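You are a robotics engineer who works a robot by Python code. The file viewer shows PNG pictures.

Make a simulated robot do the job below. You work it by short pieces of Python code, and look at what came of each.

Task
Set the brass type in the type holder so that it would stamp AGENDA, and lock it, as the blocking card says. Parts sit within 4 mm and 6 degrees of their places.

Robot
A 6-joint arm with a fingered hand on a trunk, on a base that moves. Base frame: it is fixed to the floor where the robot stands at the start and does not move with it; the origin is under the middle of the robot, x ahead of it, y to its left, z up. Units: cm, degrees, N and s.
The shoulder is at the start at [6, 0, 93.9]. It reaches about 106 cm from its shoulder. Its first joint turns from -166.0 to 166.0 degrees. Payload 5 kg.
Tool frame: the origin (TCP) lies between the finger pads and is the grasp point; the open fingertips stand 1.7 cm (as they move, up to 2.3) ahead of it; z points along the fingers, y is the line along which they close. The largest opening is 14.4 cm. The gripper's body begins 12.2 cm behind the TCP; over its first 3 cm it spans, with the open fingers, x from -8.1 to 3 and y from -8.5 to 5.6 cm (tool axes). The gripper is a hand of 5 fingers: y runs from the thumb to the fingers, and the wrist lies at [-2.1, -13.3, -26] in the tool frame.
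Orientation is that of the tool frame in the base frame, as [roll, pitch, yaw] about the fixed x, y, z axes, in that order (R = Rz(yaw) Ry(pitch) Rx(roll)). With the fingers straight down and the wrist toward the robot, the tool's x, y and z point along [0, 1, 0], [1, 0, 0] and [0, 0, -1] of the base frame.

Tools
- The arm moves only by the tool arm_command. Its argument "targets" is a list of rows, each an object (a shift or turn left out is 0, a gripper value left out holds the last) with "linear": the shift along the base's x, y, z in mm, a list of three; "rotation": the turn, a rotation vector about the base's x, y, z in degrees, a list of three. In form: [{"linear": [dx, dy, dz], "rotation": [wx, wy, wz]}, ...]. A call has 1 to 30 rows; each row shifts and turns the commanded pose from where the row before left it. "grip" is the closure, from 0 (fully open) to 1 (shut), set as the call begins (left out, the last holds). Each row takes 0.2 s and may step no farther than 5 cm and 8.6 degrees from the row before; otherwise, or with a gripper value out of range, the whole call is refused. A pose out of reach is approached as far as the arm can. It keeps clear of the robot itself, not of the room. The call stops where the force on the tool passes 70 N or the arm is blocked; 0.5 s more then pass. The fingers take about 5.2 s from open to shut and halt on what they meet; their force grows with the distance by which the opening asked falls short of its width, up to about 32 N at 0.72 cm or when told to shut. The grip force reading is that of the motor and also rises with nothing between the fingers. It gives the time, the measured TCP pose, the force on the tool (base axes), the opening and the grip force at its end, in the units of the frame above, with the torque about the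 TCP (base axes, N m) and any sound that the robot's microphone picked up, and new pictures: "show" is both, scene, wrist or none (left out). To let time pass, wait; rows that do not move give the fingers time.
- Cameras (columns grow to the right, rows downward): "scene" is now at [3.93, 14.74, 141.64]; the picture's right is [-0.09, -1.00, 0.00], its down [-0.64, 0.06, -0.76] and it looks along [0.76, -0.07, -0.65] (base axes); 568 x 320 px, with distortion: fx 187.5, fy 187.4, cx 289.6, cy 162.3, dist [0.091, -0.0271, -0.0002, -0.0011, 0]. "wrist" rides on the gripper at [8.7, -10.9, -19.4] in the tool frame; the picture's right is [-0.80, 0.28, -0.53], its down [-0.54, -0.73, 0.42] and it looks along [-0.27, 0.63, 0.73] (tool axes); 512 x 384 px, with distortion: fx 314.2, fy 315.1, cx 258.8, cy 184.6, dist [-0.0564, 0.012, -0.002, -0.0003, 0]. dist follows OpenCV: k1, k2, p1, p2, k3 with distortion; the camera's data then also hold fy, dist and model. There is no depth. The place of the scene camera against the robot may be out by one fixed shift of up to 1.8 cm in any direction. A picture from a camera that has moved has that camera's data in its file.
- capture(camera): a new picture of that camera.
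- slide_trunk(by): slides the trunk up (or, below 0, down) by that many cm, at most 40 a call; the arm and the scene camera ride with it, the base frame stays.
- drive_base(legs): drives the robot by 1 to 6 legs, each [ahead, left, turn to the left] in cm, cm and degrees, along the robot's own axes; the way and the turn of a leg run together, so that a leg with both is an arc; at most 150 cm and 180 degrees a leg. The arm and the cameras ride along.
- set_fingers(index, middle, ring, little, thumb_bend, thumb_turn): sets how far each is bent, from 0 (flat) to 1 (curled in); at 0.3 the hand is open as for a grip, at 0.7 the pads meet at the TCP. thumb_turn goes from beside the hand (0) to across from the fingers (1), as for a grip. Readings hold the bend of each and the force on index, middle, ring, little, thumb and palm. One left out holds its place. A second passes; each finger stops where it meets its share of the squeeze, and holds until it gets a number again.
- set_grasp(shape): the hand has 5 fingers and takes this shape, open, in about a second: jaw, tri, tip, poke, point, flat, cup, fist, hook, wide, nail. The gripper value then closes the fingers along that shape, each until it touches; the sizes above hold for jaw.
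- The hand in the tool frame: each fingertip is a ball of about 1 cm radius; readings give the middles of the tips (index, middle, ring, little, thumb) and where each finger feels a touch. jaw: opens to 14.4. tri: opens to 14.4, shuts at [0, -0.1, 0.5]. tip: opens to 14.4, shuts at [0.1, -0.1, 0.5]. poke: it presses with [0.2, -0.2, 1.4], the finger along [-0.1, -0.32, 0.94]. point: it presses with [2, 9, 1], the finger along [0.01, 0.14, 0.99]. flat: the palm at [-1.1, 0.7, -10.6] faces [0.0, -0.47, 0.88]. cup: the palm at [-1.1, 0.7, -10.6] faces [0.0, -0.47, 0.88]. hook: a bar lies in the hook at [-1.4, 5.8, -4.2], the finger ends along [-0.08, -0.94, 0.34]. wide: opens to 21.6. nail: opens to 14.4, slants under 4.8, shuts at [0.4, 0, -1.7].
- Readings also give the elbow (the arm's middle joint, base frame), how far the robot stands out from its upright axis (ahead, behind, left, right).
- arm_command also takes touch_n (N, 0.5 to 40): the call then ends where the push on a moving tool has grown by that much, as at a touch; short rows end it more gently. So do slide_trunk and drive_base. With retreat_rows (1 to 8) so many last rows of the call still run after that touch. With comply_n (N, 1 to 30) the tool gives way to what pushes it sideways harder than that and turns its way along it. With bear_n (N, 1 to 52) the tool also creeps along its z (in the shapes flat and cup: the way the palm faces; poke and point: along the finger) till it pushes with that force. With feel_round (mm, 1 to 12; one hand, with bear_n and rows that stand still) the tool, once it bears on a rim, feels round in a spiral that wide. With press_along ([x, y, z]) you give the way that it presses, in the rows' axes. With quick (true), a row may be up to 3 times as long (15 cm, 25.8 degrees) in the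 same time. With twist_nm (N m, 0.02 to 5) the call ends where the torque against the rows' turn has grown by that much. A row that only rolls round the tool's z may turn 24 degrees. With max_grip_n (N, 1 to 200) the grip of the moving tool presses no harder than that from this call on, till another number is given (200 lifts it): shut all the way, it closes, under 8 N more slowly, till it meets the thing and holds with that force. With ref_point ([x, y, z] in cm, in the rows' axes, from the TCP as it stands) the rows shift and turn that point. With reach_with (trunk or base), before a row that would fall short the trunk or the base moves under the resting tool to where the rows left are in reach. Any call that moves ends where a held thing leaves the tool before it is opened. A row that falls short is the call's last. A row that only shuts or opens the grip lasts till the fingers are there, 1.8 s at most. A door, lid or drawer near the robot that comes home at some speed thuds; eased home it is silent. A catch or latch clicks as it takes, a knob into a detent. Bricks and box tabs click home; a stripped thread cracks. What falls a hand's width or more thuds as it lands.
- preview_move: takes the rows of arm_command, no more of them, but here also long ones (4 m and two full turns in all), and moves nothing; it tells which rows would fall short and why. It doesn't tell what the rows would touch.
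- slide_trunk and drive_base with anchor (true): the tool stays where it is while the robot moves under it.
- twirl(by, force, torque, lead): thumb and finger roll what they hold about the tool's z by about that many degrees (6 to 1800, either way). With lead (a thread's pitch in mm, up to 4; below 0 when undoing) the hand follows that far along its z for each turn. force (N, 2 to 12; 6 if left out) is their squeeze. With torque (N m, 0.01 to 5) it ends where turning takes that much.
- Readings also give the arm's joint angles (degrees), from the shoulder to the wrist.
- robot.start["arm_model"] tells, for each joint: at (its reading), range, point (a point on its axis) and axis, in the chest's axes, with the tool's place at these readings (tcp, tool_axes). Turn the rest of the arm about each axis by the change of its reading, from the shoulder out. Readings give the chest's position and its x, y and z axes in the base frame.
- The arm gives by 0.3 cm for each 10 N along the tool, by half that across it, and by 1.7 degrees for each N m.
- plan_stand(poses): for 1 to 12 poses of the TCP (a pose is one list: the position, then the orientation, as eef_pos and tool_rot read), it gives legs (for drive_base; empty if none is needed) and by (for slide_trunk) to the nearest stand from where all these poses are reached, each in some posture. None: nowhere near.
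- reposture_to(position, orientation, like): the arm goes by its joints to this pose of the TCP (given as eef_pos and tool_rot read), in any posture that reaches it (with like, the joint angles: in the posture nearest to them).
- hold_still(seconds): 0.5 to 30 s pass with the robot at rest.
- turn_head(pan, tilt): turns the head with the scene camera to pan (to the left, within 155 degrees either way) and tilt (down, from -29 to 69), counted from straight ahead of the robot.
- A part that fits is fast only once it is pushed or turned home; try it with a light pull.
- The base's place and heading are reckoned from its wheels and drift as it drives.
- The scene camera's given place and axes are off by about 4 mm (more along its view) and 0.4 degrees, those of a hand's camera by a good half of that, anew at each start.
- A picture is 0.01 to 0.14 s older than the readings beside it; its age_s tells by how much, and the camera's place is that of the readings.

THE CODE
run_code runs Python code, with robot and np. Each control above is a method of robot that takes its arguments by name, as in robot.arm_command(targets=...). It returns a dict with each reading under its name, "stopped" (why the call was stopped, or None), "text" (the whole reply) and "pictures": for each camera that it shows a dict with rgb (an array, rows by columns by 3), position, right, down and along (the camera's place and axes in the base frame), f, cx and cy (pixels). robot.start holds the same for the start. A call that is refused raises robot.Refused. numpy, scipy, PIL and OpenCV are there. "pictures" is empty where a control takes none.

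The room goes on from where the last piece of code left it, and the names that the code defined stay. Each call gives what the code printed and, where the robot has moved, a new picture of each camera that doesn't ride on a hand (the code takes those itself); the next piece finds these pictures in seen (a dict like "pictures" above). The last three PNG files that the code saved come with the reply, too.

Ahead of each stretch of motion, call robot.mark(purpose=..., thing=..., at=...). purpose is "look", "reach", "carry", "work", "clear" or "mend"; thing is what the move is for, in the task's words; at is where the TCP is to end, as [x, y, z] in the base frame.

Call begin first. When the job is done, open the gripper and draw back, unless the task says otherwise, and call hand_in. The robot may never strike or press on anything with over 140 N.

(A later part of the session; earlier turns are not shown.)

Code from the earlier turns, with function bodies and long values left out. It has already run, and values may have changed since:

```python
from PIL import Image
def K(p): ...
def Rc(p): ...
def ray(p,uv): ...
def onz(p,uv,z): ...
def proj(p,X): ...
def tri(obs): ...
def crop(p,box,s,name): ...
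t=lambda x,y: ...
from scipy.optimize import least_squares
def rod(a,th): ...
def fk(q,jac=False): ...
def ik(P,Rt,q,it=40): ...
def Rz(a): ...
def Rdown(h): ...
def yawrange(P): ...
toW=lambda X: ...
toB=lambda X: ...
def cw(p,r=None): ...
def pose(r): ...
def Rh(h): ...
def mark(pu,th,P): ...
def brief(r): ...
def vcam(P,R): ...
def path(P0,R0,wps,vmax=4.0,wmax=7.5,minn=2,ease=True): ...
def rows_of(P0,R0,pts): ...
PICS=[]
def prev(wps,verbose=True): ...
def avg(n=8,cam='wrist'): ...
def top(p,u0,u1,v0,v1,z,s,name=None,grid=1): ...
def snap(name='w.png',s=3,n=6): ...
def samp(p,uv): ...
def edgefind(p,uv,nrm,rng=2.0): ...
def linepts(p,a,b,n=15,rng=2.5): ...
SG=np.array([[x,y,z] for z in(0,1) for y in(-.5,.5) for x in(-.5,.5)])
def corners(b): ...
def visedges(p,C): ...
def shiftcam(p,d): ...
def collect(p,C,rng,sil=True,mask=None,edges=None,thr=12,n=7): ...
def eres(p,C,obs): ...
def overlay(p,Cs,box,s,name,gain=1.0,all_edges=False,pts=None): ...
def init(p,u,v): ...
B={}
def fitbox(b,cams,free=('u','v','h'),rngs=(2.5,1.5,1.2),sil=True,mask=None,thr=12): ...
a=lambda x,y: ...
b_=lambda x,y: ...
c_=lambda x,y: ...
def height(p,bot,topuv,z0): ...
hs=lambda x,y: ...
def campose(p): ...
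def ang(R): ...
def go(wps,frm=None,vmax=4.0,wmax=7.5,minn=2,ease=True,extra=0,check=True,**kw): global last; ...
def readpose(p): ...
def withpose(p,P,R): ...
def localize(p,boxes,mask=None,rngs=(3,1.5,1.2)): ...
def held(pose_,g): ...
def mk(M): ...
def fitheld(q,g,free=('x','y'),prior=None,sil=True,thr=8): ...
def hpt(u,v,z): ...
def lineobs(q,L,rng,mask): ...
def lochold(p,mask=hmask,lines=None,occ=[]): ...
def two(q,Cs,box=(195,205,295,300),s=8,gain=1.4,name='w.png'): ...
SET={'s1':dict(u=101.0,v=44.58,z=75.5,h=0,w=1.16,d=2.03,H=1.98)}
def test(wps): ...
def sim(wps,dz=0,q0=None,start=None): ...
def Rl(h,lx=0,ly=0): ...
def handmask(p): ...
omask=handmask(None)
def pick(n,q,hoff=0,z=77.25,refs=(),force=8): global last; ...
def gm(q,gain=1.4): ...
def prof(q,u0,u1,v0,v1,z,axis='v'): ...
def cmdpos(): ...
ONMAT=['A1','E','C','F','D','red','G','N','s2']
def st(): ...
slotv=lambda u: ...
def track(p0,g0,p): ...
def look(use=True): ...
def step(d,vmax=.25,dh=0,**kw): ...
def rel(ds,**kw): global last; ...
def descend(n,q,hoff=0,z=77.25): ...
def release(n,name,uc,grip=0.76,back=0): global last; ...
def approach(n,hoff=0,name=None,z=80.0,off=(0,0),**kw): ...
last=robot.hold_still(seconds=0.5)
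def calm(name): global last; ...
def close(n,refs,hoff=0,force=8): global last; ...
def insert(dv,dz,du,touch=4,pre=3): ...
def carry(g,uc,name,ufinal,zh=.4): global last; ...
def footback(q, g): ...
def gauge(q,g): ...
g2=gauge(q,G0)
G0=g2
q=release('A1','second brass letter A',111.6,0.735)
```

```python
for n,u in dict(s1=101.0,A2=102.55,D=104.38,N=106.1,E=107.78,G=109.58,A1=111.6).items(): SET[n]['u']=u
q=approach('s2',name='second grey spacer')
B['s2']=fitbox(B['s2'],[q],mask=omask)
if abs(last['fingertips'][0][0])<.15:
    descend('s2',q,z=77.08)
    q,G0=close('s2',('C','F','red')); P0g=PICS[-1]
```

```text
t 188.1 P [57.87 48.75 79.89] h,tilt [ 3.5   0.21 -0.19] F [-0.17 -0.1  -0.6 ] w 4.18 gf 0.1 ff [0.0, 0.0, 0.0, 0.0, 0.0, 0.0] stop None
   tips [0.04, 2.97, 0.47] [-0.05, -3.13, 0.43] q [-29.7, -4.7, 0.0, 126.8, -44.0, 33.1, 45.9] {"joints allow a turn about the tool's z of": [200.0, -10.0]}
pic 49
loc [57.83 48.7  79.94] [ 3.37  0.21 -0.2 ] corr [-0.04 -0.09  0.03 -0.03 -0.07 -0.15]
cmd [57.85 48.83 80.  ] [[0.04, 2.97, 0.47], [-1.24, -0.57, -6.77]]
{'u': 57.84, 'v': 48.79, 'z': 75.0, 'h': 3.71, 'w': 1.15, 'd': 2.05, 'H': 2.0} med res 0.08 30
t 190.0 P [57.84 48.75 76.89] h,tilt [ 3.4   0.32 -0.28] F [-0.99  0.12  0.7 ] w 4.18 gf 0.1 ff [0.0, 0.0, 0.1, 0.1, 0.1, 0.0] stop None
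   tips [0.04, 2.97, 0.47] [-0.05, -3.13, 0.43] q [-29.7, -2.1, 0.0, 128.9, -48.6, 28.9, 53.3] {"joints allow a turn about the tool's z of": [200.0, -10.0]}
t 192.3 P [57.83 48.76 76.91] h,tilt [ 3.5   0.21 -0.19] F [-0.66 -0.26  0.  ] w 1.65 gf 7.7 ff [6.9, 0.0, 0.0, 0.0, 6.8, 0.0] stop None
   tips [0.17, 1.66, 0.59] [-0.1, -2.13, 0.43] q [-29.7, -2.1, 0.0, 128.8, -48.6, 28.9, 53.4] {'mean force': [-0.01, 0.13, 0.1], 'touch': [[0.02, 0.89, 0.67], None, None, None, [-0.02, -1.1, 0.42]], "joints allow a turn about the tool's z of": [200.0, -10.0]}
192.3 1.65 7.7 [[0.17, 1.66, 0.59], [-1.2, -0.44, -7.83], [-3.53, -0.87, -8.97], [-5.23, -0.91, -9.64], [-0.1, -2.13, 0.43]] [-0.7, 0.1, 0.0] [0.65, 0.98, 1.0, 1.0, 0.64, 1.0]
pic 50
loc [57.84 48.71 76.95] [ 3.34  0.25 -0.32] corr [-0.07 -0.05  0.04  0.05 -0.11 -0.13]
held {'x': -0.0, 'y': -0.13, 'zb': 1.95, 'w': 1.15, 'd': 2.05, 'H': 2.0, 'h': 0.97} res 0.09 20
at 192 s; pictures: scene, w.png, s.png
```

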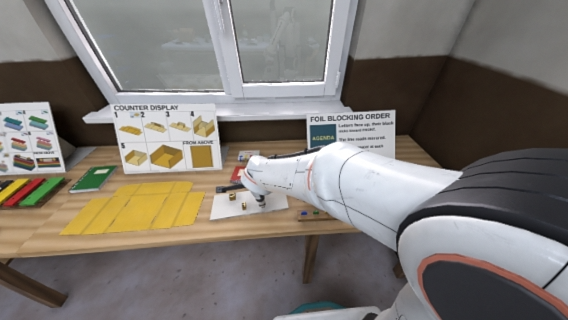

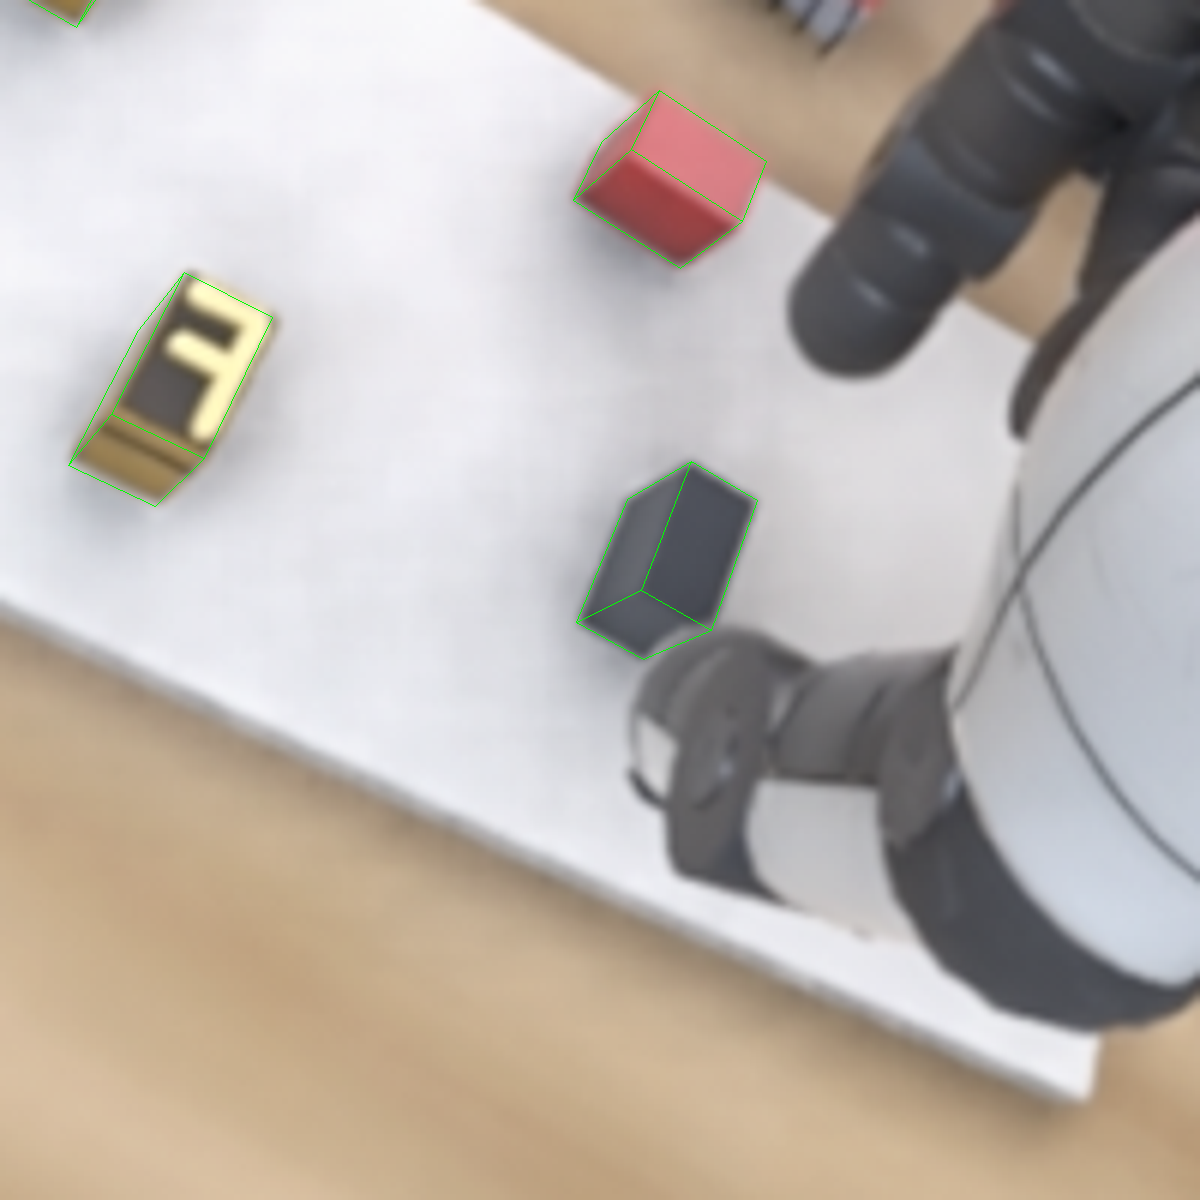

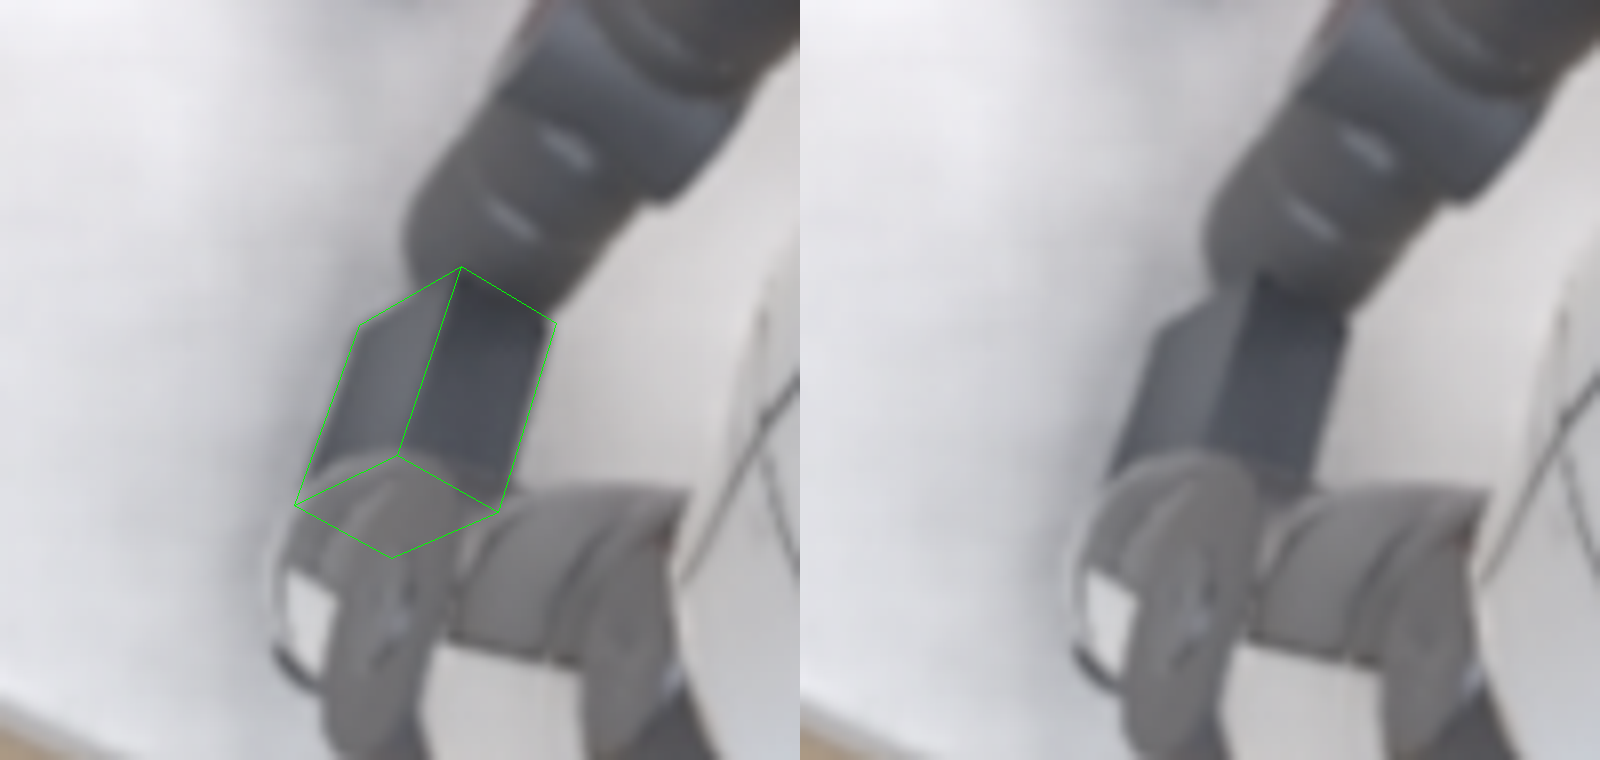

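```python
carry(G0,113.85,'second grey spacer',113.2); ONMAT.remove('s2')
q,g=look(False); g2=gauge(q,G0)
```

```text
t 197.7 P [113.83  44.52  78.87] h,tilt [-0.7 -0.1  0.2] F [-0.34  0.38 -0.6 ] w 1.64 gf 8.3 ff [6.7, 0.0, 0.0, 0.0, 6.7, 0.0] stop None
   tips [0.17, 1.66, 0.59] [-0.1, -2.13, 0.43] q [52.8, 7.8, 0.0, 114.1, 31.5, 49.1, -93.4] {'touch': [[0.08, 0.84, 0.7], None, None, None, [-0.01, -1.26, 0.37]], "joints allow a turn about the tool's z of": [20.0, -80.0]}
target [113.85  44.6   79.03]
pic 51
loc [113.82  44.54  78.96] [-0.64 -0.62  0.59] corr [-0.1   0.06  0.04 -0.52  0.35  0.07] n 81 res 0.33
cmd [113.86  44.59  79.02] read [113.92  44.48  78.92]
foot u 113.22 114.38 dv -0.11 z 77.01 h [ 0.33 -0.62  0.59]
held {'x': 0.01, 'y': -0.15, 'zb': 1.95, 'w': 1.15, 'd': 2.05, 'H': 2.0, 'h': 0.97} res 0.13 27
back edge dy [-0.   -0.   -0.    0.01 -0.    0.01  0.41 -0.4  -0.01] [29. 31. 31. 32. 28. 17.  0.  8.  8.]
foot [[113.22, 43.34, 77.03], [114.37, 43.35, 77.01], [113.21, 45.39, 77.0], [114.36, 45.4, 76.99]]
slot [(43.41, 11), (43.96, 3), (44.42, 4), (44.97, 6), (45.11, 5), (45.56, 31)] foot front [(43.87, 4), (44.13, 4)]
at 198 s; pictures: scene, w.png, c.png, s.png
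```

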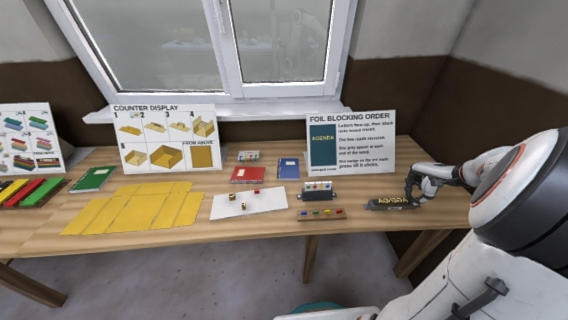

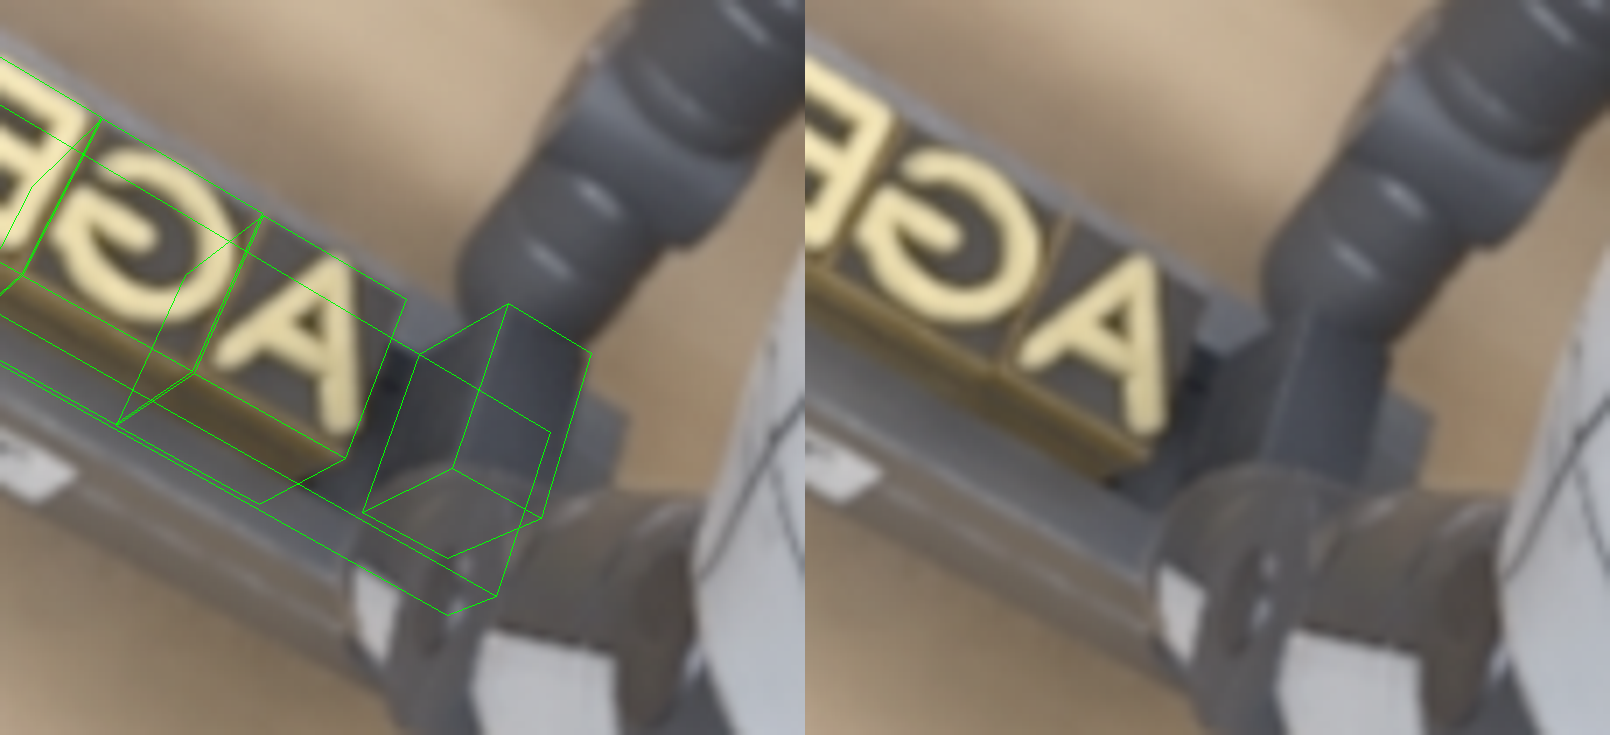

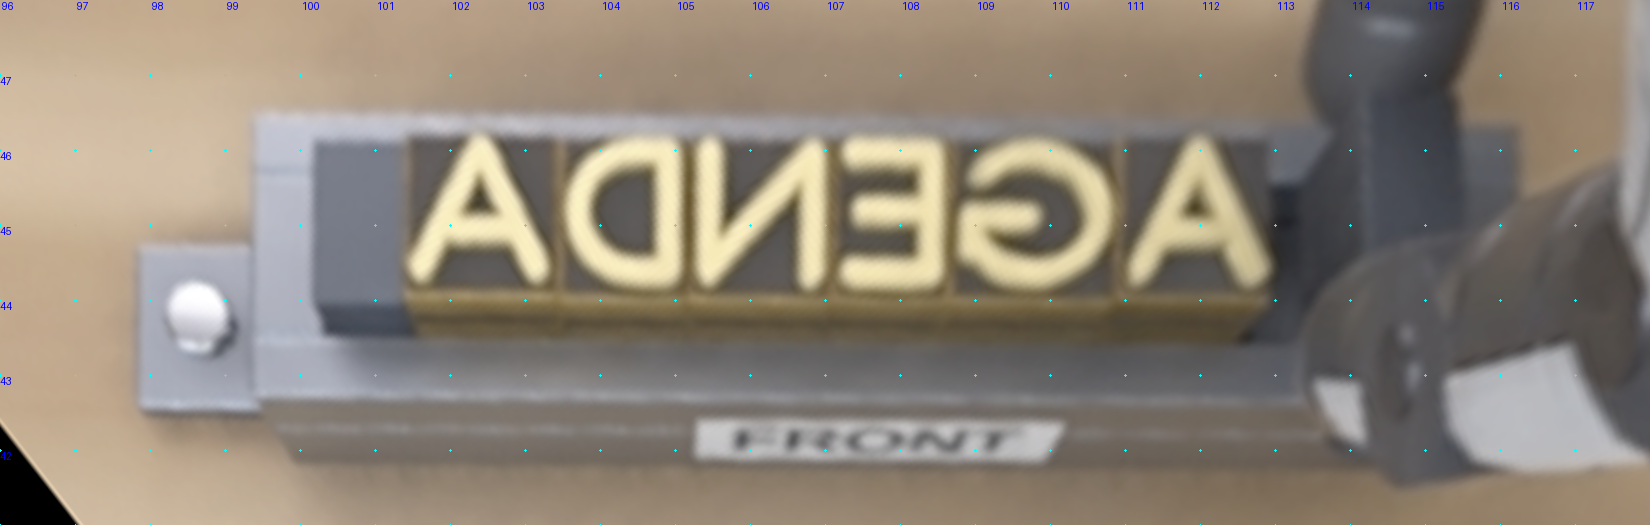

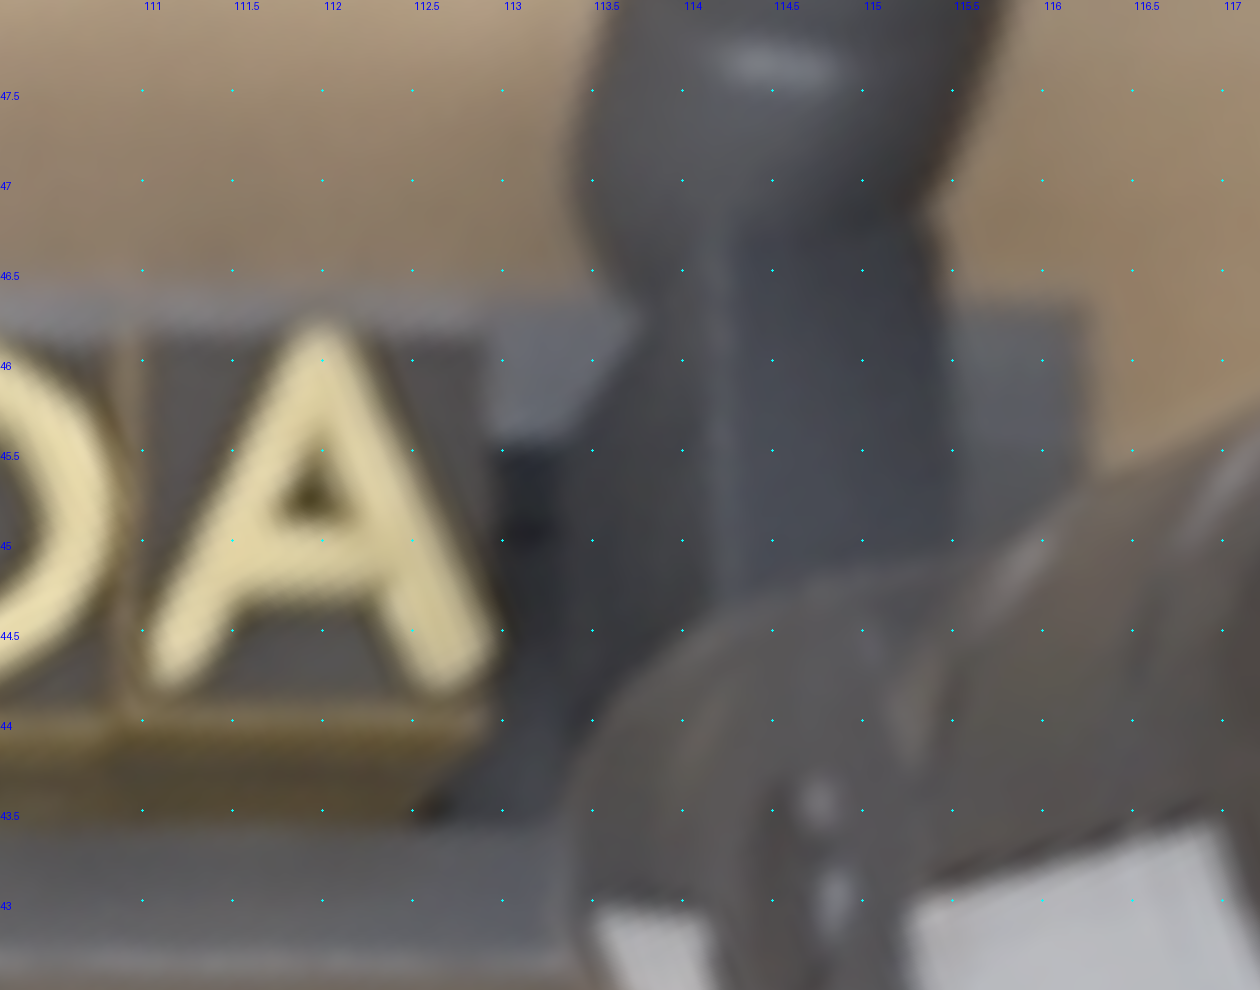

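```python
G0=g2
insert(.01,.77,.82,pre=3)
q,g=look(False)
```

```text
t 201.1 P [113.    44.63  78.31] h,tilt [-0.7 -0.1  0.2] F [2.9  0.17 0.1 ] w 1.8 gf 8.0 ff [6.8, 0.0, 0.0, 0.1, 7.0, 0.0] stop None
   tips [0.17, 1.66, 0.59] [0.1, -2.01, 0.3] q [52.0, 7.5, 0.0, 115.4, 32.6, 47.7, -93.4] {'mean force': [2.26, -1.88, 0.31], 'touch': [[0.05, 0.8, 0.6], None, None, None, [0.04, -1.25, 0.37]], "joints allow a turn about the tool's z of": [20.0, -80.0]}
pic 52
loc [113.1   44.67  78.31] [-0.67 -0.31  0.65] corr [-0.03  0.05  0.02 -0.19  0.47 -0.01] n 80 res 0.45
cmd [113.09  44.6   78.24] read [113.13  44.62  78.29]
foot u 112.49 113.65 dv 0.0 z 76.36 h [ 0.3  -0.31  0.65]
at 201 s; pictures: scene, w.png, c.png
```

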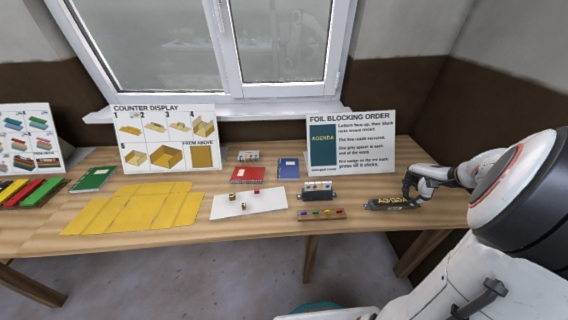

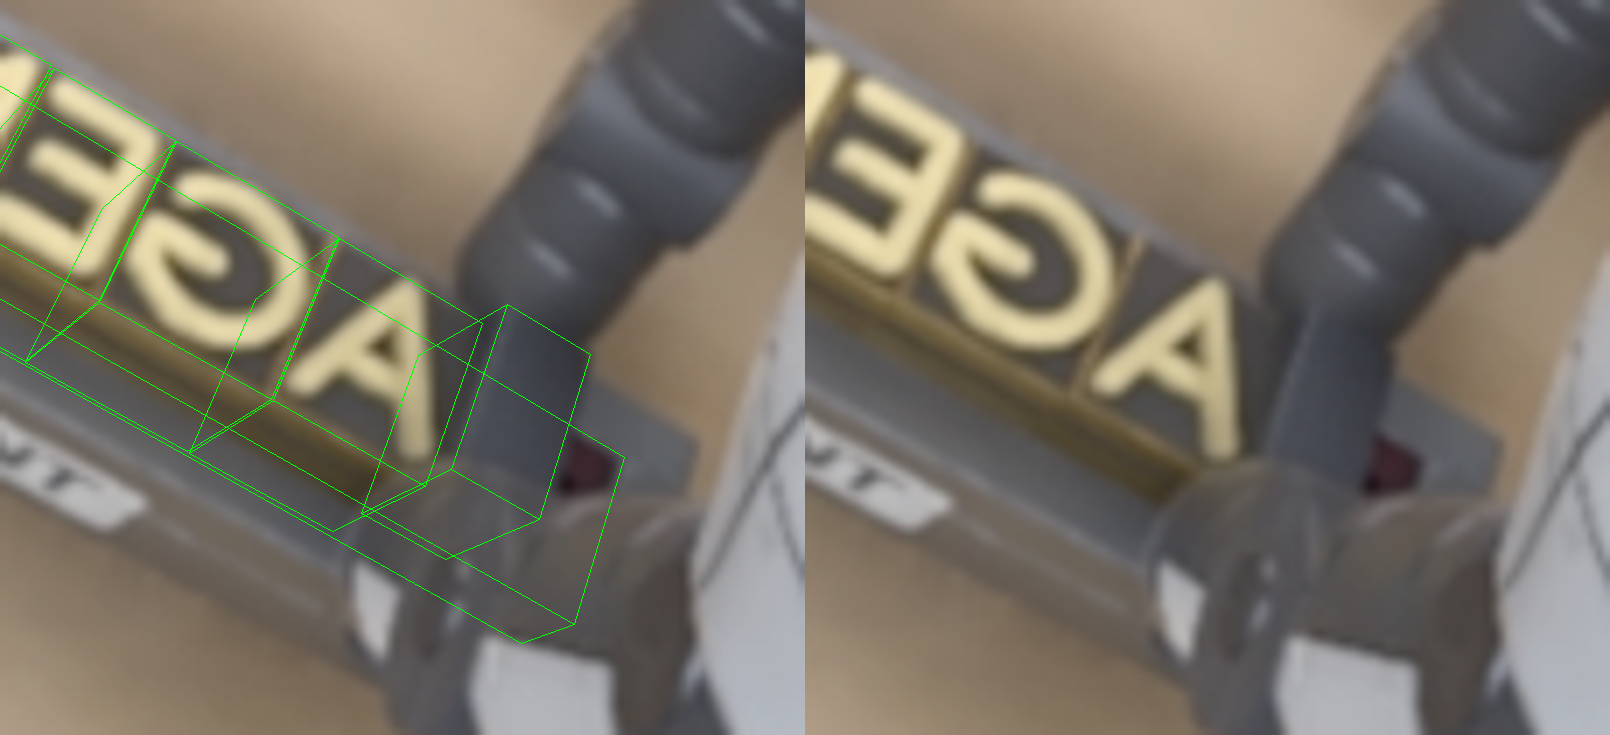

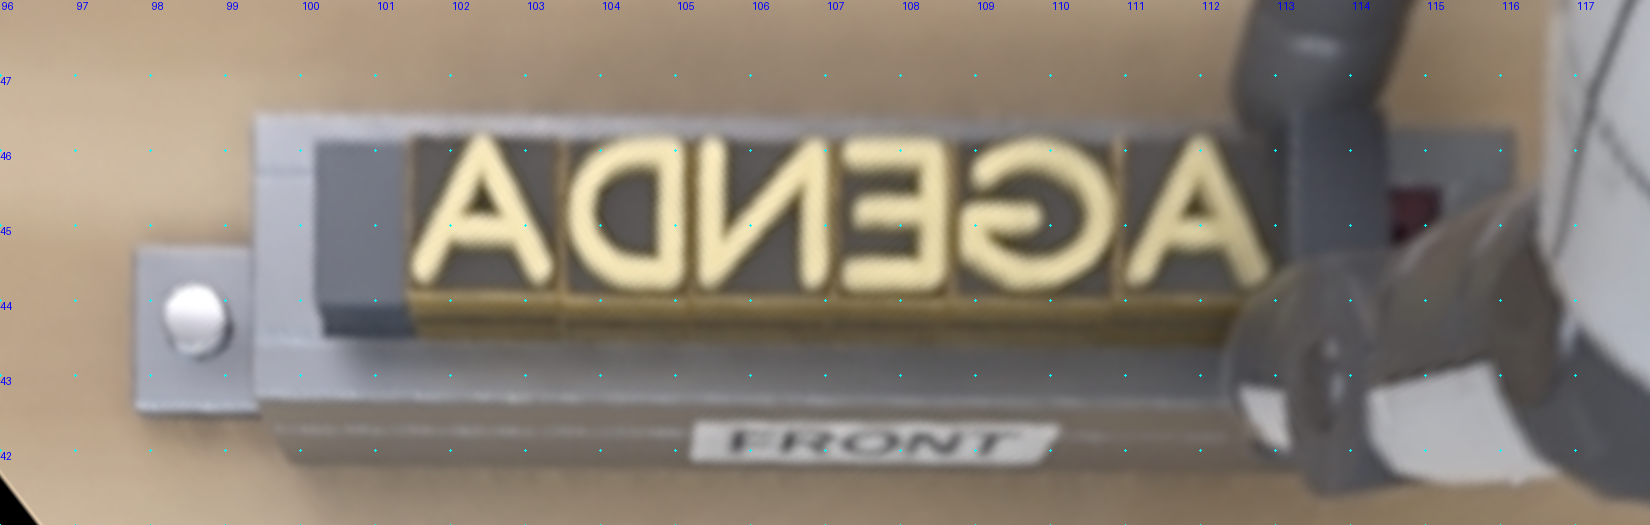

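```python
rel([[.07,-.05,0],[0,0,0],[0,0,0]],max_grip_n=4)
q=release('s2','second grey spacer',113.13,0.735); st()
top(gm(q),110,117,42.5,47,77.53,200,'s.png',grid=.5)
```

```text
t 202.2 P [113.21  44.56  78.36] h,tilt [-0.7 -0.1  0.2] F [1.96 0.21 0.  ] w 1.94 gf 4.1 ff [3.8, 0.0, 0.1, 0.1, 3.3, 0.0] stop None
   tips [0.17, 1.66, 0.59] [-0.06, -2.04, 0.43] q [52.0, 7.5, 0.0, 115.4, 32.6, 47.8, -93.5] {'mean force': [2.16, -0.31, -0.26], 'touch': [[0.15, 0.87, 0.49], None, None, None, [0.02, -1.25, 0.4]], "joints allow a turn about the tool's z of": [20.0, -80.0]}
t 203.9 P [113.2   44.47  78.31] h,tilt [-0.7 -0.1  0.3] F [-0.01  0.22  0.  ] w 3.92 gf 0.0 ff [0.0, 0.0, 0.0, 0.1, 0.0, 0.1] stop None
   tips [0.02, 3.0, 0.58] [-0.03, -3.01, 0.35] q [52.2, 7.5, 0.0, 115.4, 32.6, 47.8, -93.7] {'mean force': [0.6, 0.13, -0.3], "joints allow a turn about the tool's z of": [20.0, -80.0]}
pic 53
loc [113.1   44.56  78.35] [-0.65 -0.49  0.55] corr [-0.1   0.08  0.02 -0.43  0.29  0.03] n 79 res 0.32
203.9 3.92 0.0 [[0.02, 3.0, 0.58], [-1.24, -0.62, -6.78], [-3.46, -0.96, -8.02], [-5.18, -1.12, -8.99], [-0.03, -3.01, 0.35]] [0.1, 0.2, 0.0] [0.58, 0.93, 0.96, 0.97, 0.59, 1.0]
at 204 s; pictures: scene, c.png, s.png
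```

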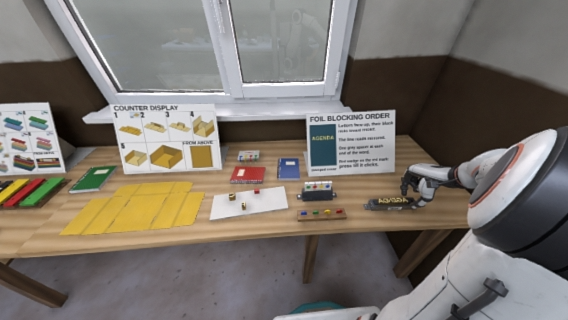

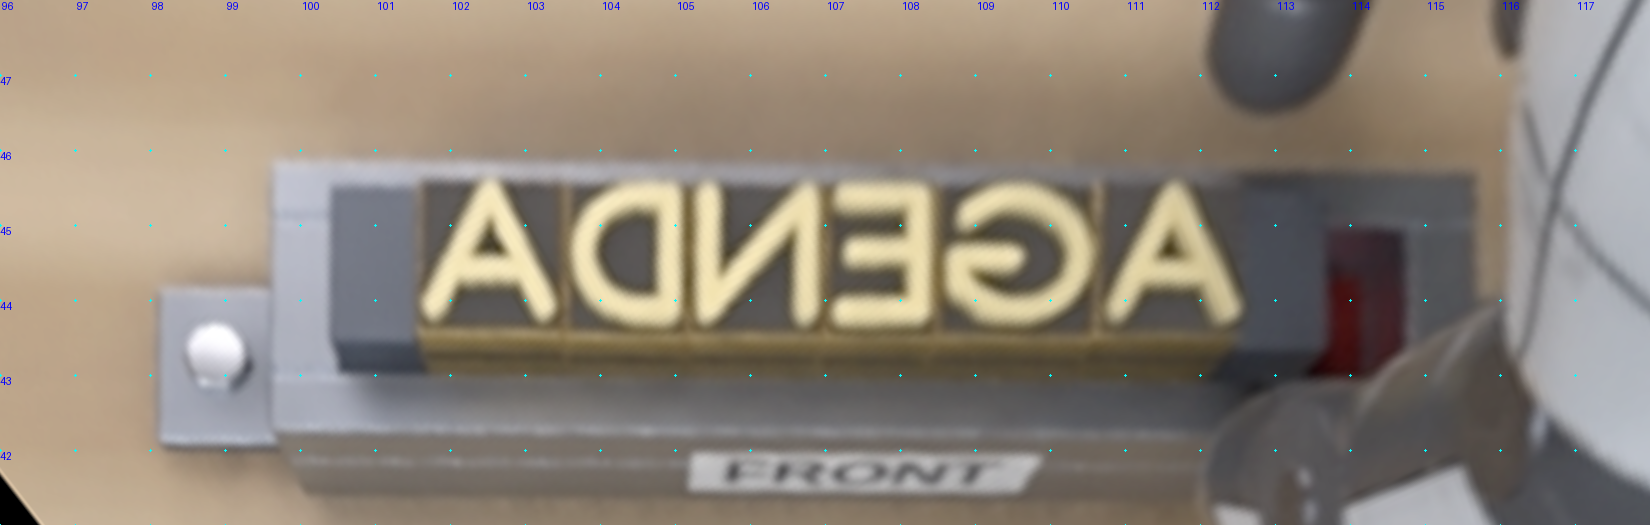

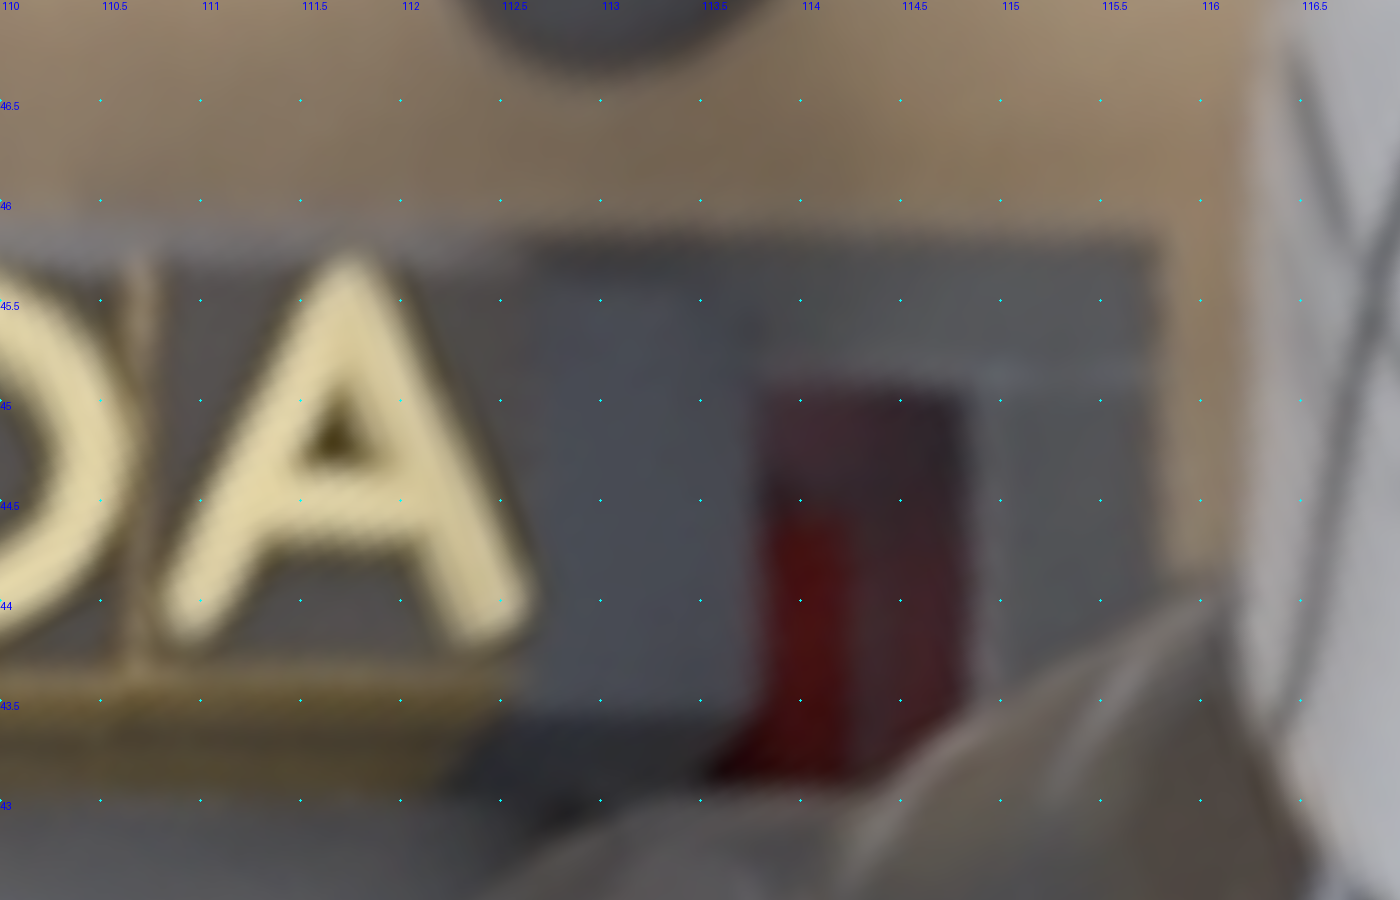

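```python
SET['s2'].update(u=113.2,w=1.2)
q=approach('red',name='red wedge')
fitbox(B['red'],[q],('u','v','h','w','d','H'),mask=omask,sil=False)
two(q,[corners(B['red'])],(200,230,270,295),11,1.0,'s.png')
```

```text
t 208.9 P [55.23 54.25 80.03] h,tilt [93.5   0.11 -0.19] F [-0.09 -0.05 -0.2 ] w 3.9 gf 0.1 ff [0.0, 0.1, 0.0, 0.0, 0.0, 0.0] stop None
   tips [-0.02, 2.95, 0.57] [-0.03, -3.01, 0.35] q [-11.2, 21.7, 0.0, 93.8, 19.4, 76.4, -121.0] {"joints allow a turn about the tool's z of": [50.0, -50.0]}
pic 54
loc [55.23 54.23 80.32] [93.48  0.08 -0.25] corr [ 0.01 -0.01  0.27 -0.03 -0.01 -0.11]
cmd [55.3  54.23 80.01] [[-0.02, 2.95, 0.57], [-1.24, -0.56, -6.69]]
{'u': 55.15, 'v': 54.29, 'z': 75.0, 'h': 93.38, 'w': 1.38, 'd': 2.33, 'H': 1.56} med res 0.09 37
at 209 s; pictures: scene, w.png, s.png
```

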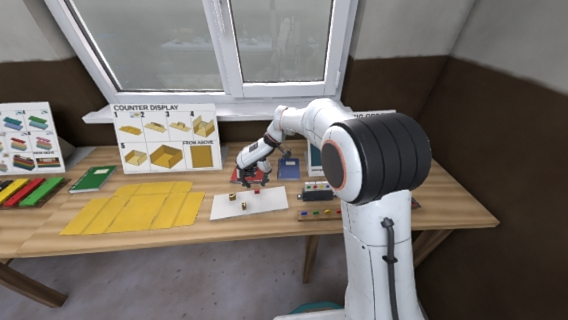

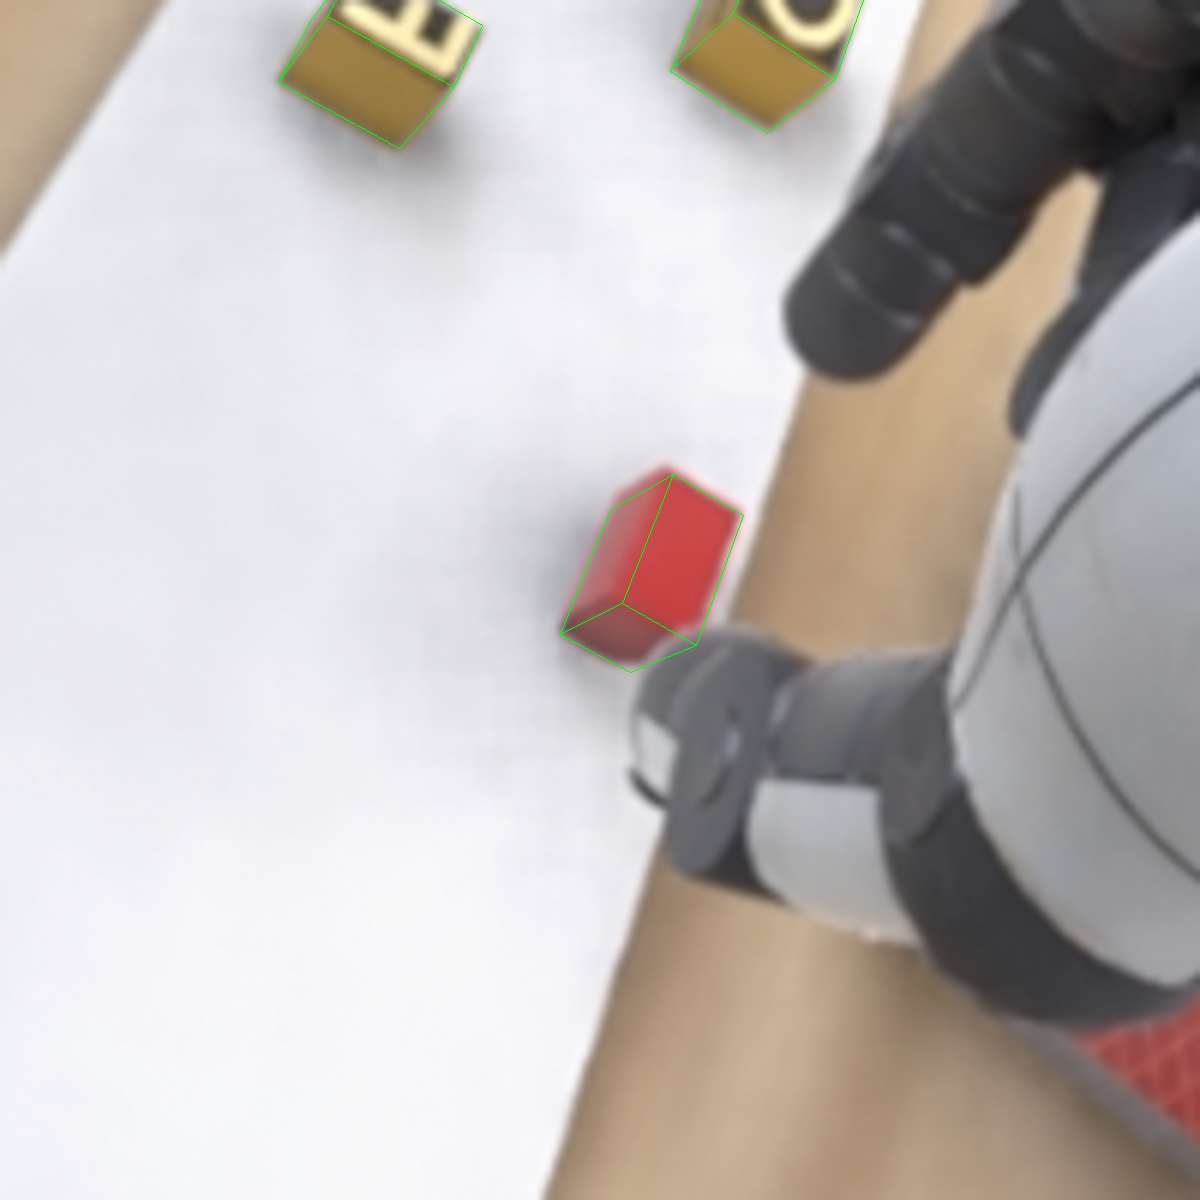

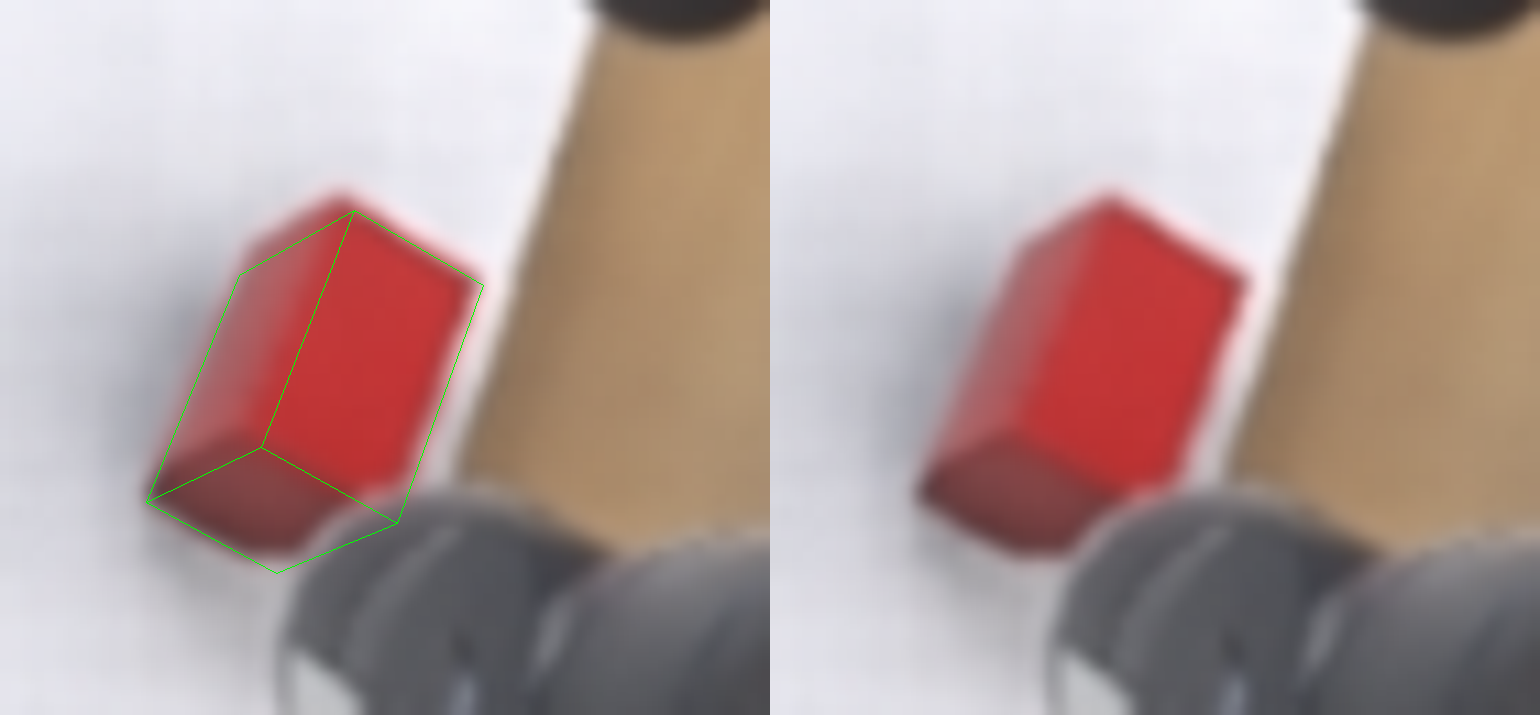

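```python
def corners(b):
    R=b.get('R',None); R=Rz(b['h']) if R is None else R
    L=SG*[b['w'],b['d'],b['H']]
    if 'wb' in b: L[:4,0]=SG[:4,0]*b['wb']+b.get('ob',0)
    return np.array([b['u'],b['v'],b['z']])+L@R.T
cams=[localize(PICS[k],[B['C'],B['F']]+([dict(B['s2'])] if k<50 else []),omask) for k in(1,2,49,50,35)]
q=localize(PICS[54],[B['C'],B['F']],omask); cams.append(q)
b0=dict(B['red'],w=1.4,wb=1.0,ob=0.)
b1=fitbox(b0,cams,('u','v','h','w','wb','ob','d','H'),mask=omask,sil=False)
b2=fitbox(dict(b1,ob=0),cams,('u','v','h','w','wb','d','H'),mask=omask,sil=False)
b3=fitbox(b2,[q],('u','v','h'),mask=omask,sil=False)
two(q,[corners(b3)],(200,230,270,295),11,1.0,'s.png')
```

```text
loc [62.07 45.99 87.  ] [-0.21  0.19 -0.37] corr [ 0.02  0.02  0.08 -0.    0.04 -0.07]
loc [55.25 46.75 81.32] [-3.73  0.03  0.4 ] corr [ 0.03 -0.09  0.02 -0.02 -0.   -0.  ]
loc [57.83 48.7  79.94] [ 3.36  0.18 -0.16] corr [-0.04 -0.09  0.02 -0.05 -0.03 -0.16]
loc [57.83 48.71 76.93] [ 3.3   0.19 -0.23] corr [-0.07 -0.06  0.01 -0.02 -0.02 -0.17]
loc [45.37 46.62 77.14] [-66.62  -0.14  -0.07] corr [-0.06 -0.12 -0.02 -0.01  0.01  0.  ]
loc [55.15 54.2  80.17] [93.19  0.1  -0.19] corr [-0.07 -0.04  0.13  0.    0.04 -0.4 ]
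{'u': 55.27, 'v': 54.11, 'z': 75.0, 'h': 93.41, 'w': 1.38, 'd': 2.07, 'H': 2.06, 'wb': 1.18, 'ob': 0.08} med res 0.19 317
{'u': 55.27, 'v': 54.12, 'z': 75.0, 'h': 93.66, 'w': 1.38, 'd': 2.08, 'H': 2.04, 'wb': 1.07, 'ob': 0.0} med res 0.2 317
{'u': 55.26, 'v': 54.01, 'z': 75.0, 'h': 90.95, 'w': 1.38, 'd': 2.08, 'H': 2.04, 'wb': 1.07, 'ob': 0.0} med res 0.25 46
at 209 s; pictures: s.png
```

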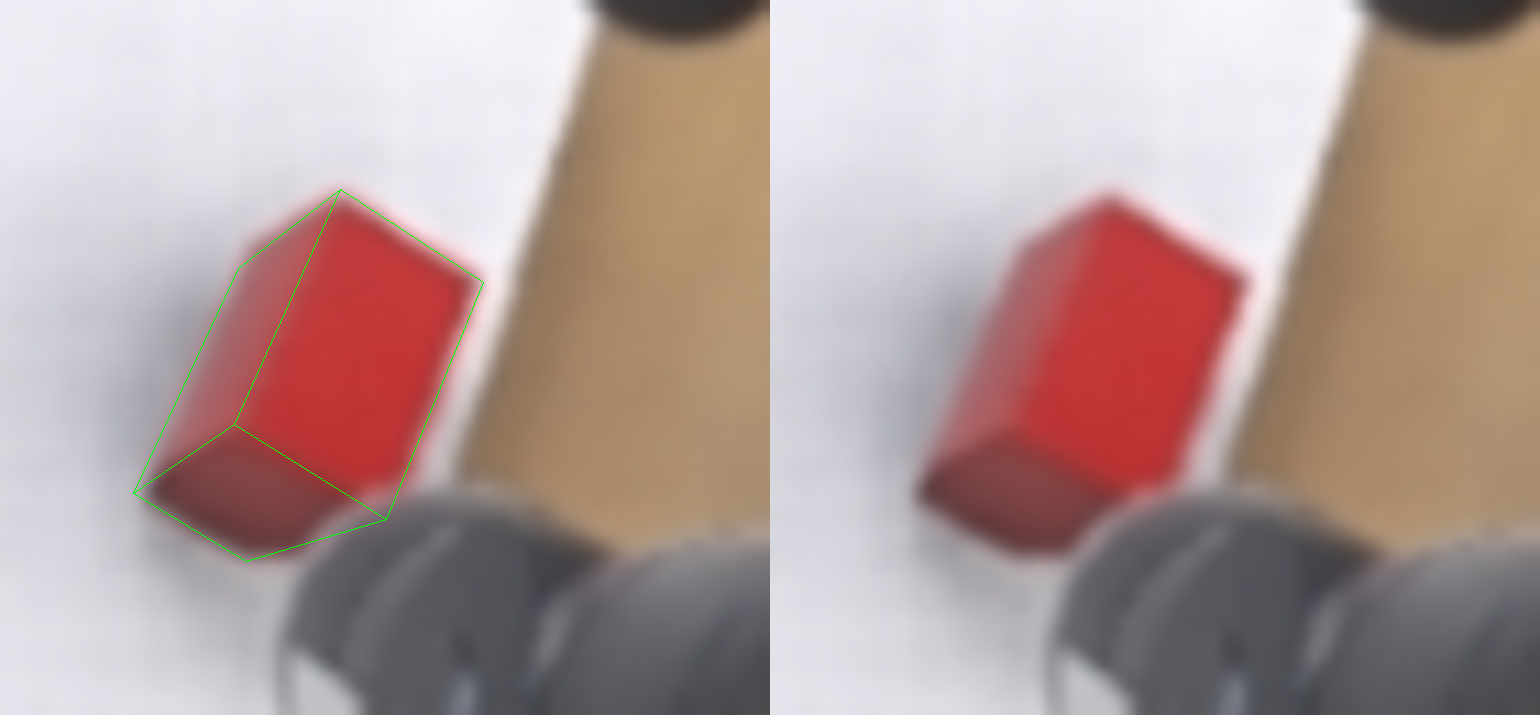

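```python
e=lambda x,y:(200+x/11-.5,230+y/11-.5)
pts={6:e(342,190),7:e(483,280),4:e(243,432),0:e(145,493),1:e(258,562),2:e(243,248)}
ks=['u','v','h','w','wb','ob','d','H']
def f(x):
    C=corners(dict(b2,**dict(zip(ks,x)))); return np.concatenate([proj(q,C[i])[0]-p_ for i,p_ in pts.items()])
sol=least_squares(f,[b2[k] for k in ks]); print(dict(zip(ks,sol.x.round(2))),sol.fun.round(1))
b4=dict(b2,**dict(zip(ks,sol.x)))
im=Image.new('RGB',(1500,1000))
for i,c in enumerate([cams[1],cams[3],cams[4]]):
    x,y=proj(c,corners(b4).mean(0))[0].round().astype(int); box=(x-25,y-25,x+25,y+25)
    im.paste(overlay(c,[corners(b4)],box,10,None),(500*i,0)); im.paste(overlay(c,[],box,10,None),(500*i,500))
im.save('s.png')
```

```text
{'u': np.float64(55.15), 'v': np.float64(54.13), 'h': np.float64(92.37), 'w': np.float64(1.37), 'wb': np.float64(1.11), 'ob': np.float64(-0.07), 'd': np.float64(2.16), 'H': np.float64(1.81)} [ 0.1 -0.   0.2 -0.3 -0.3  0.4 -0.3 -0.2  0.2 -0.3  0.1  0.5]
at 209 s; pictures: s.png
```

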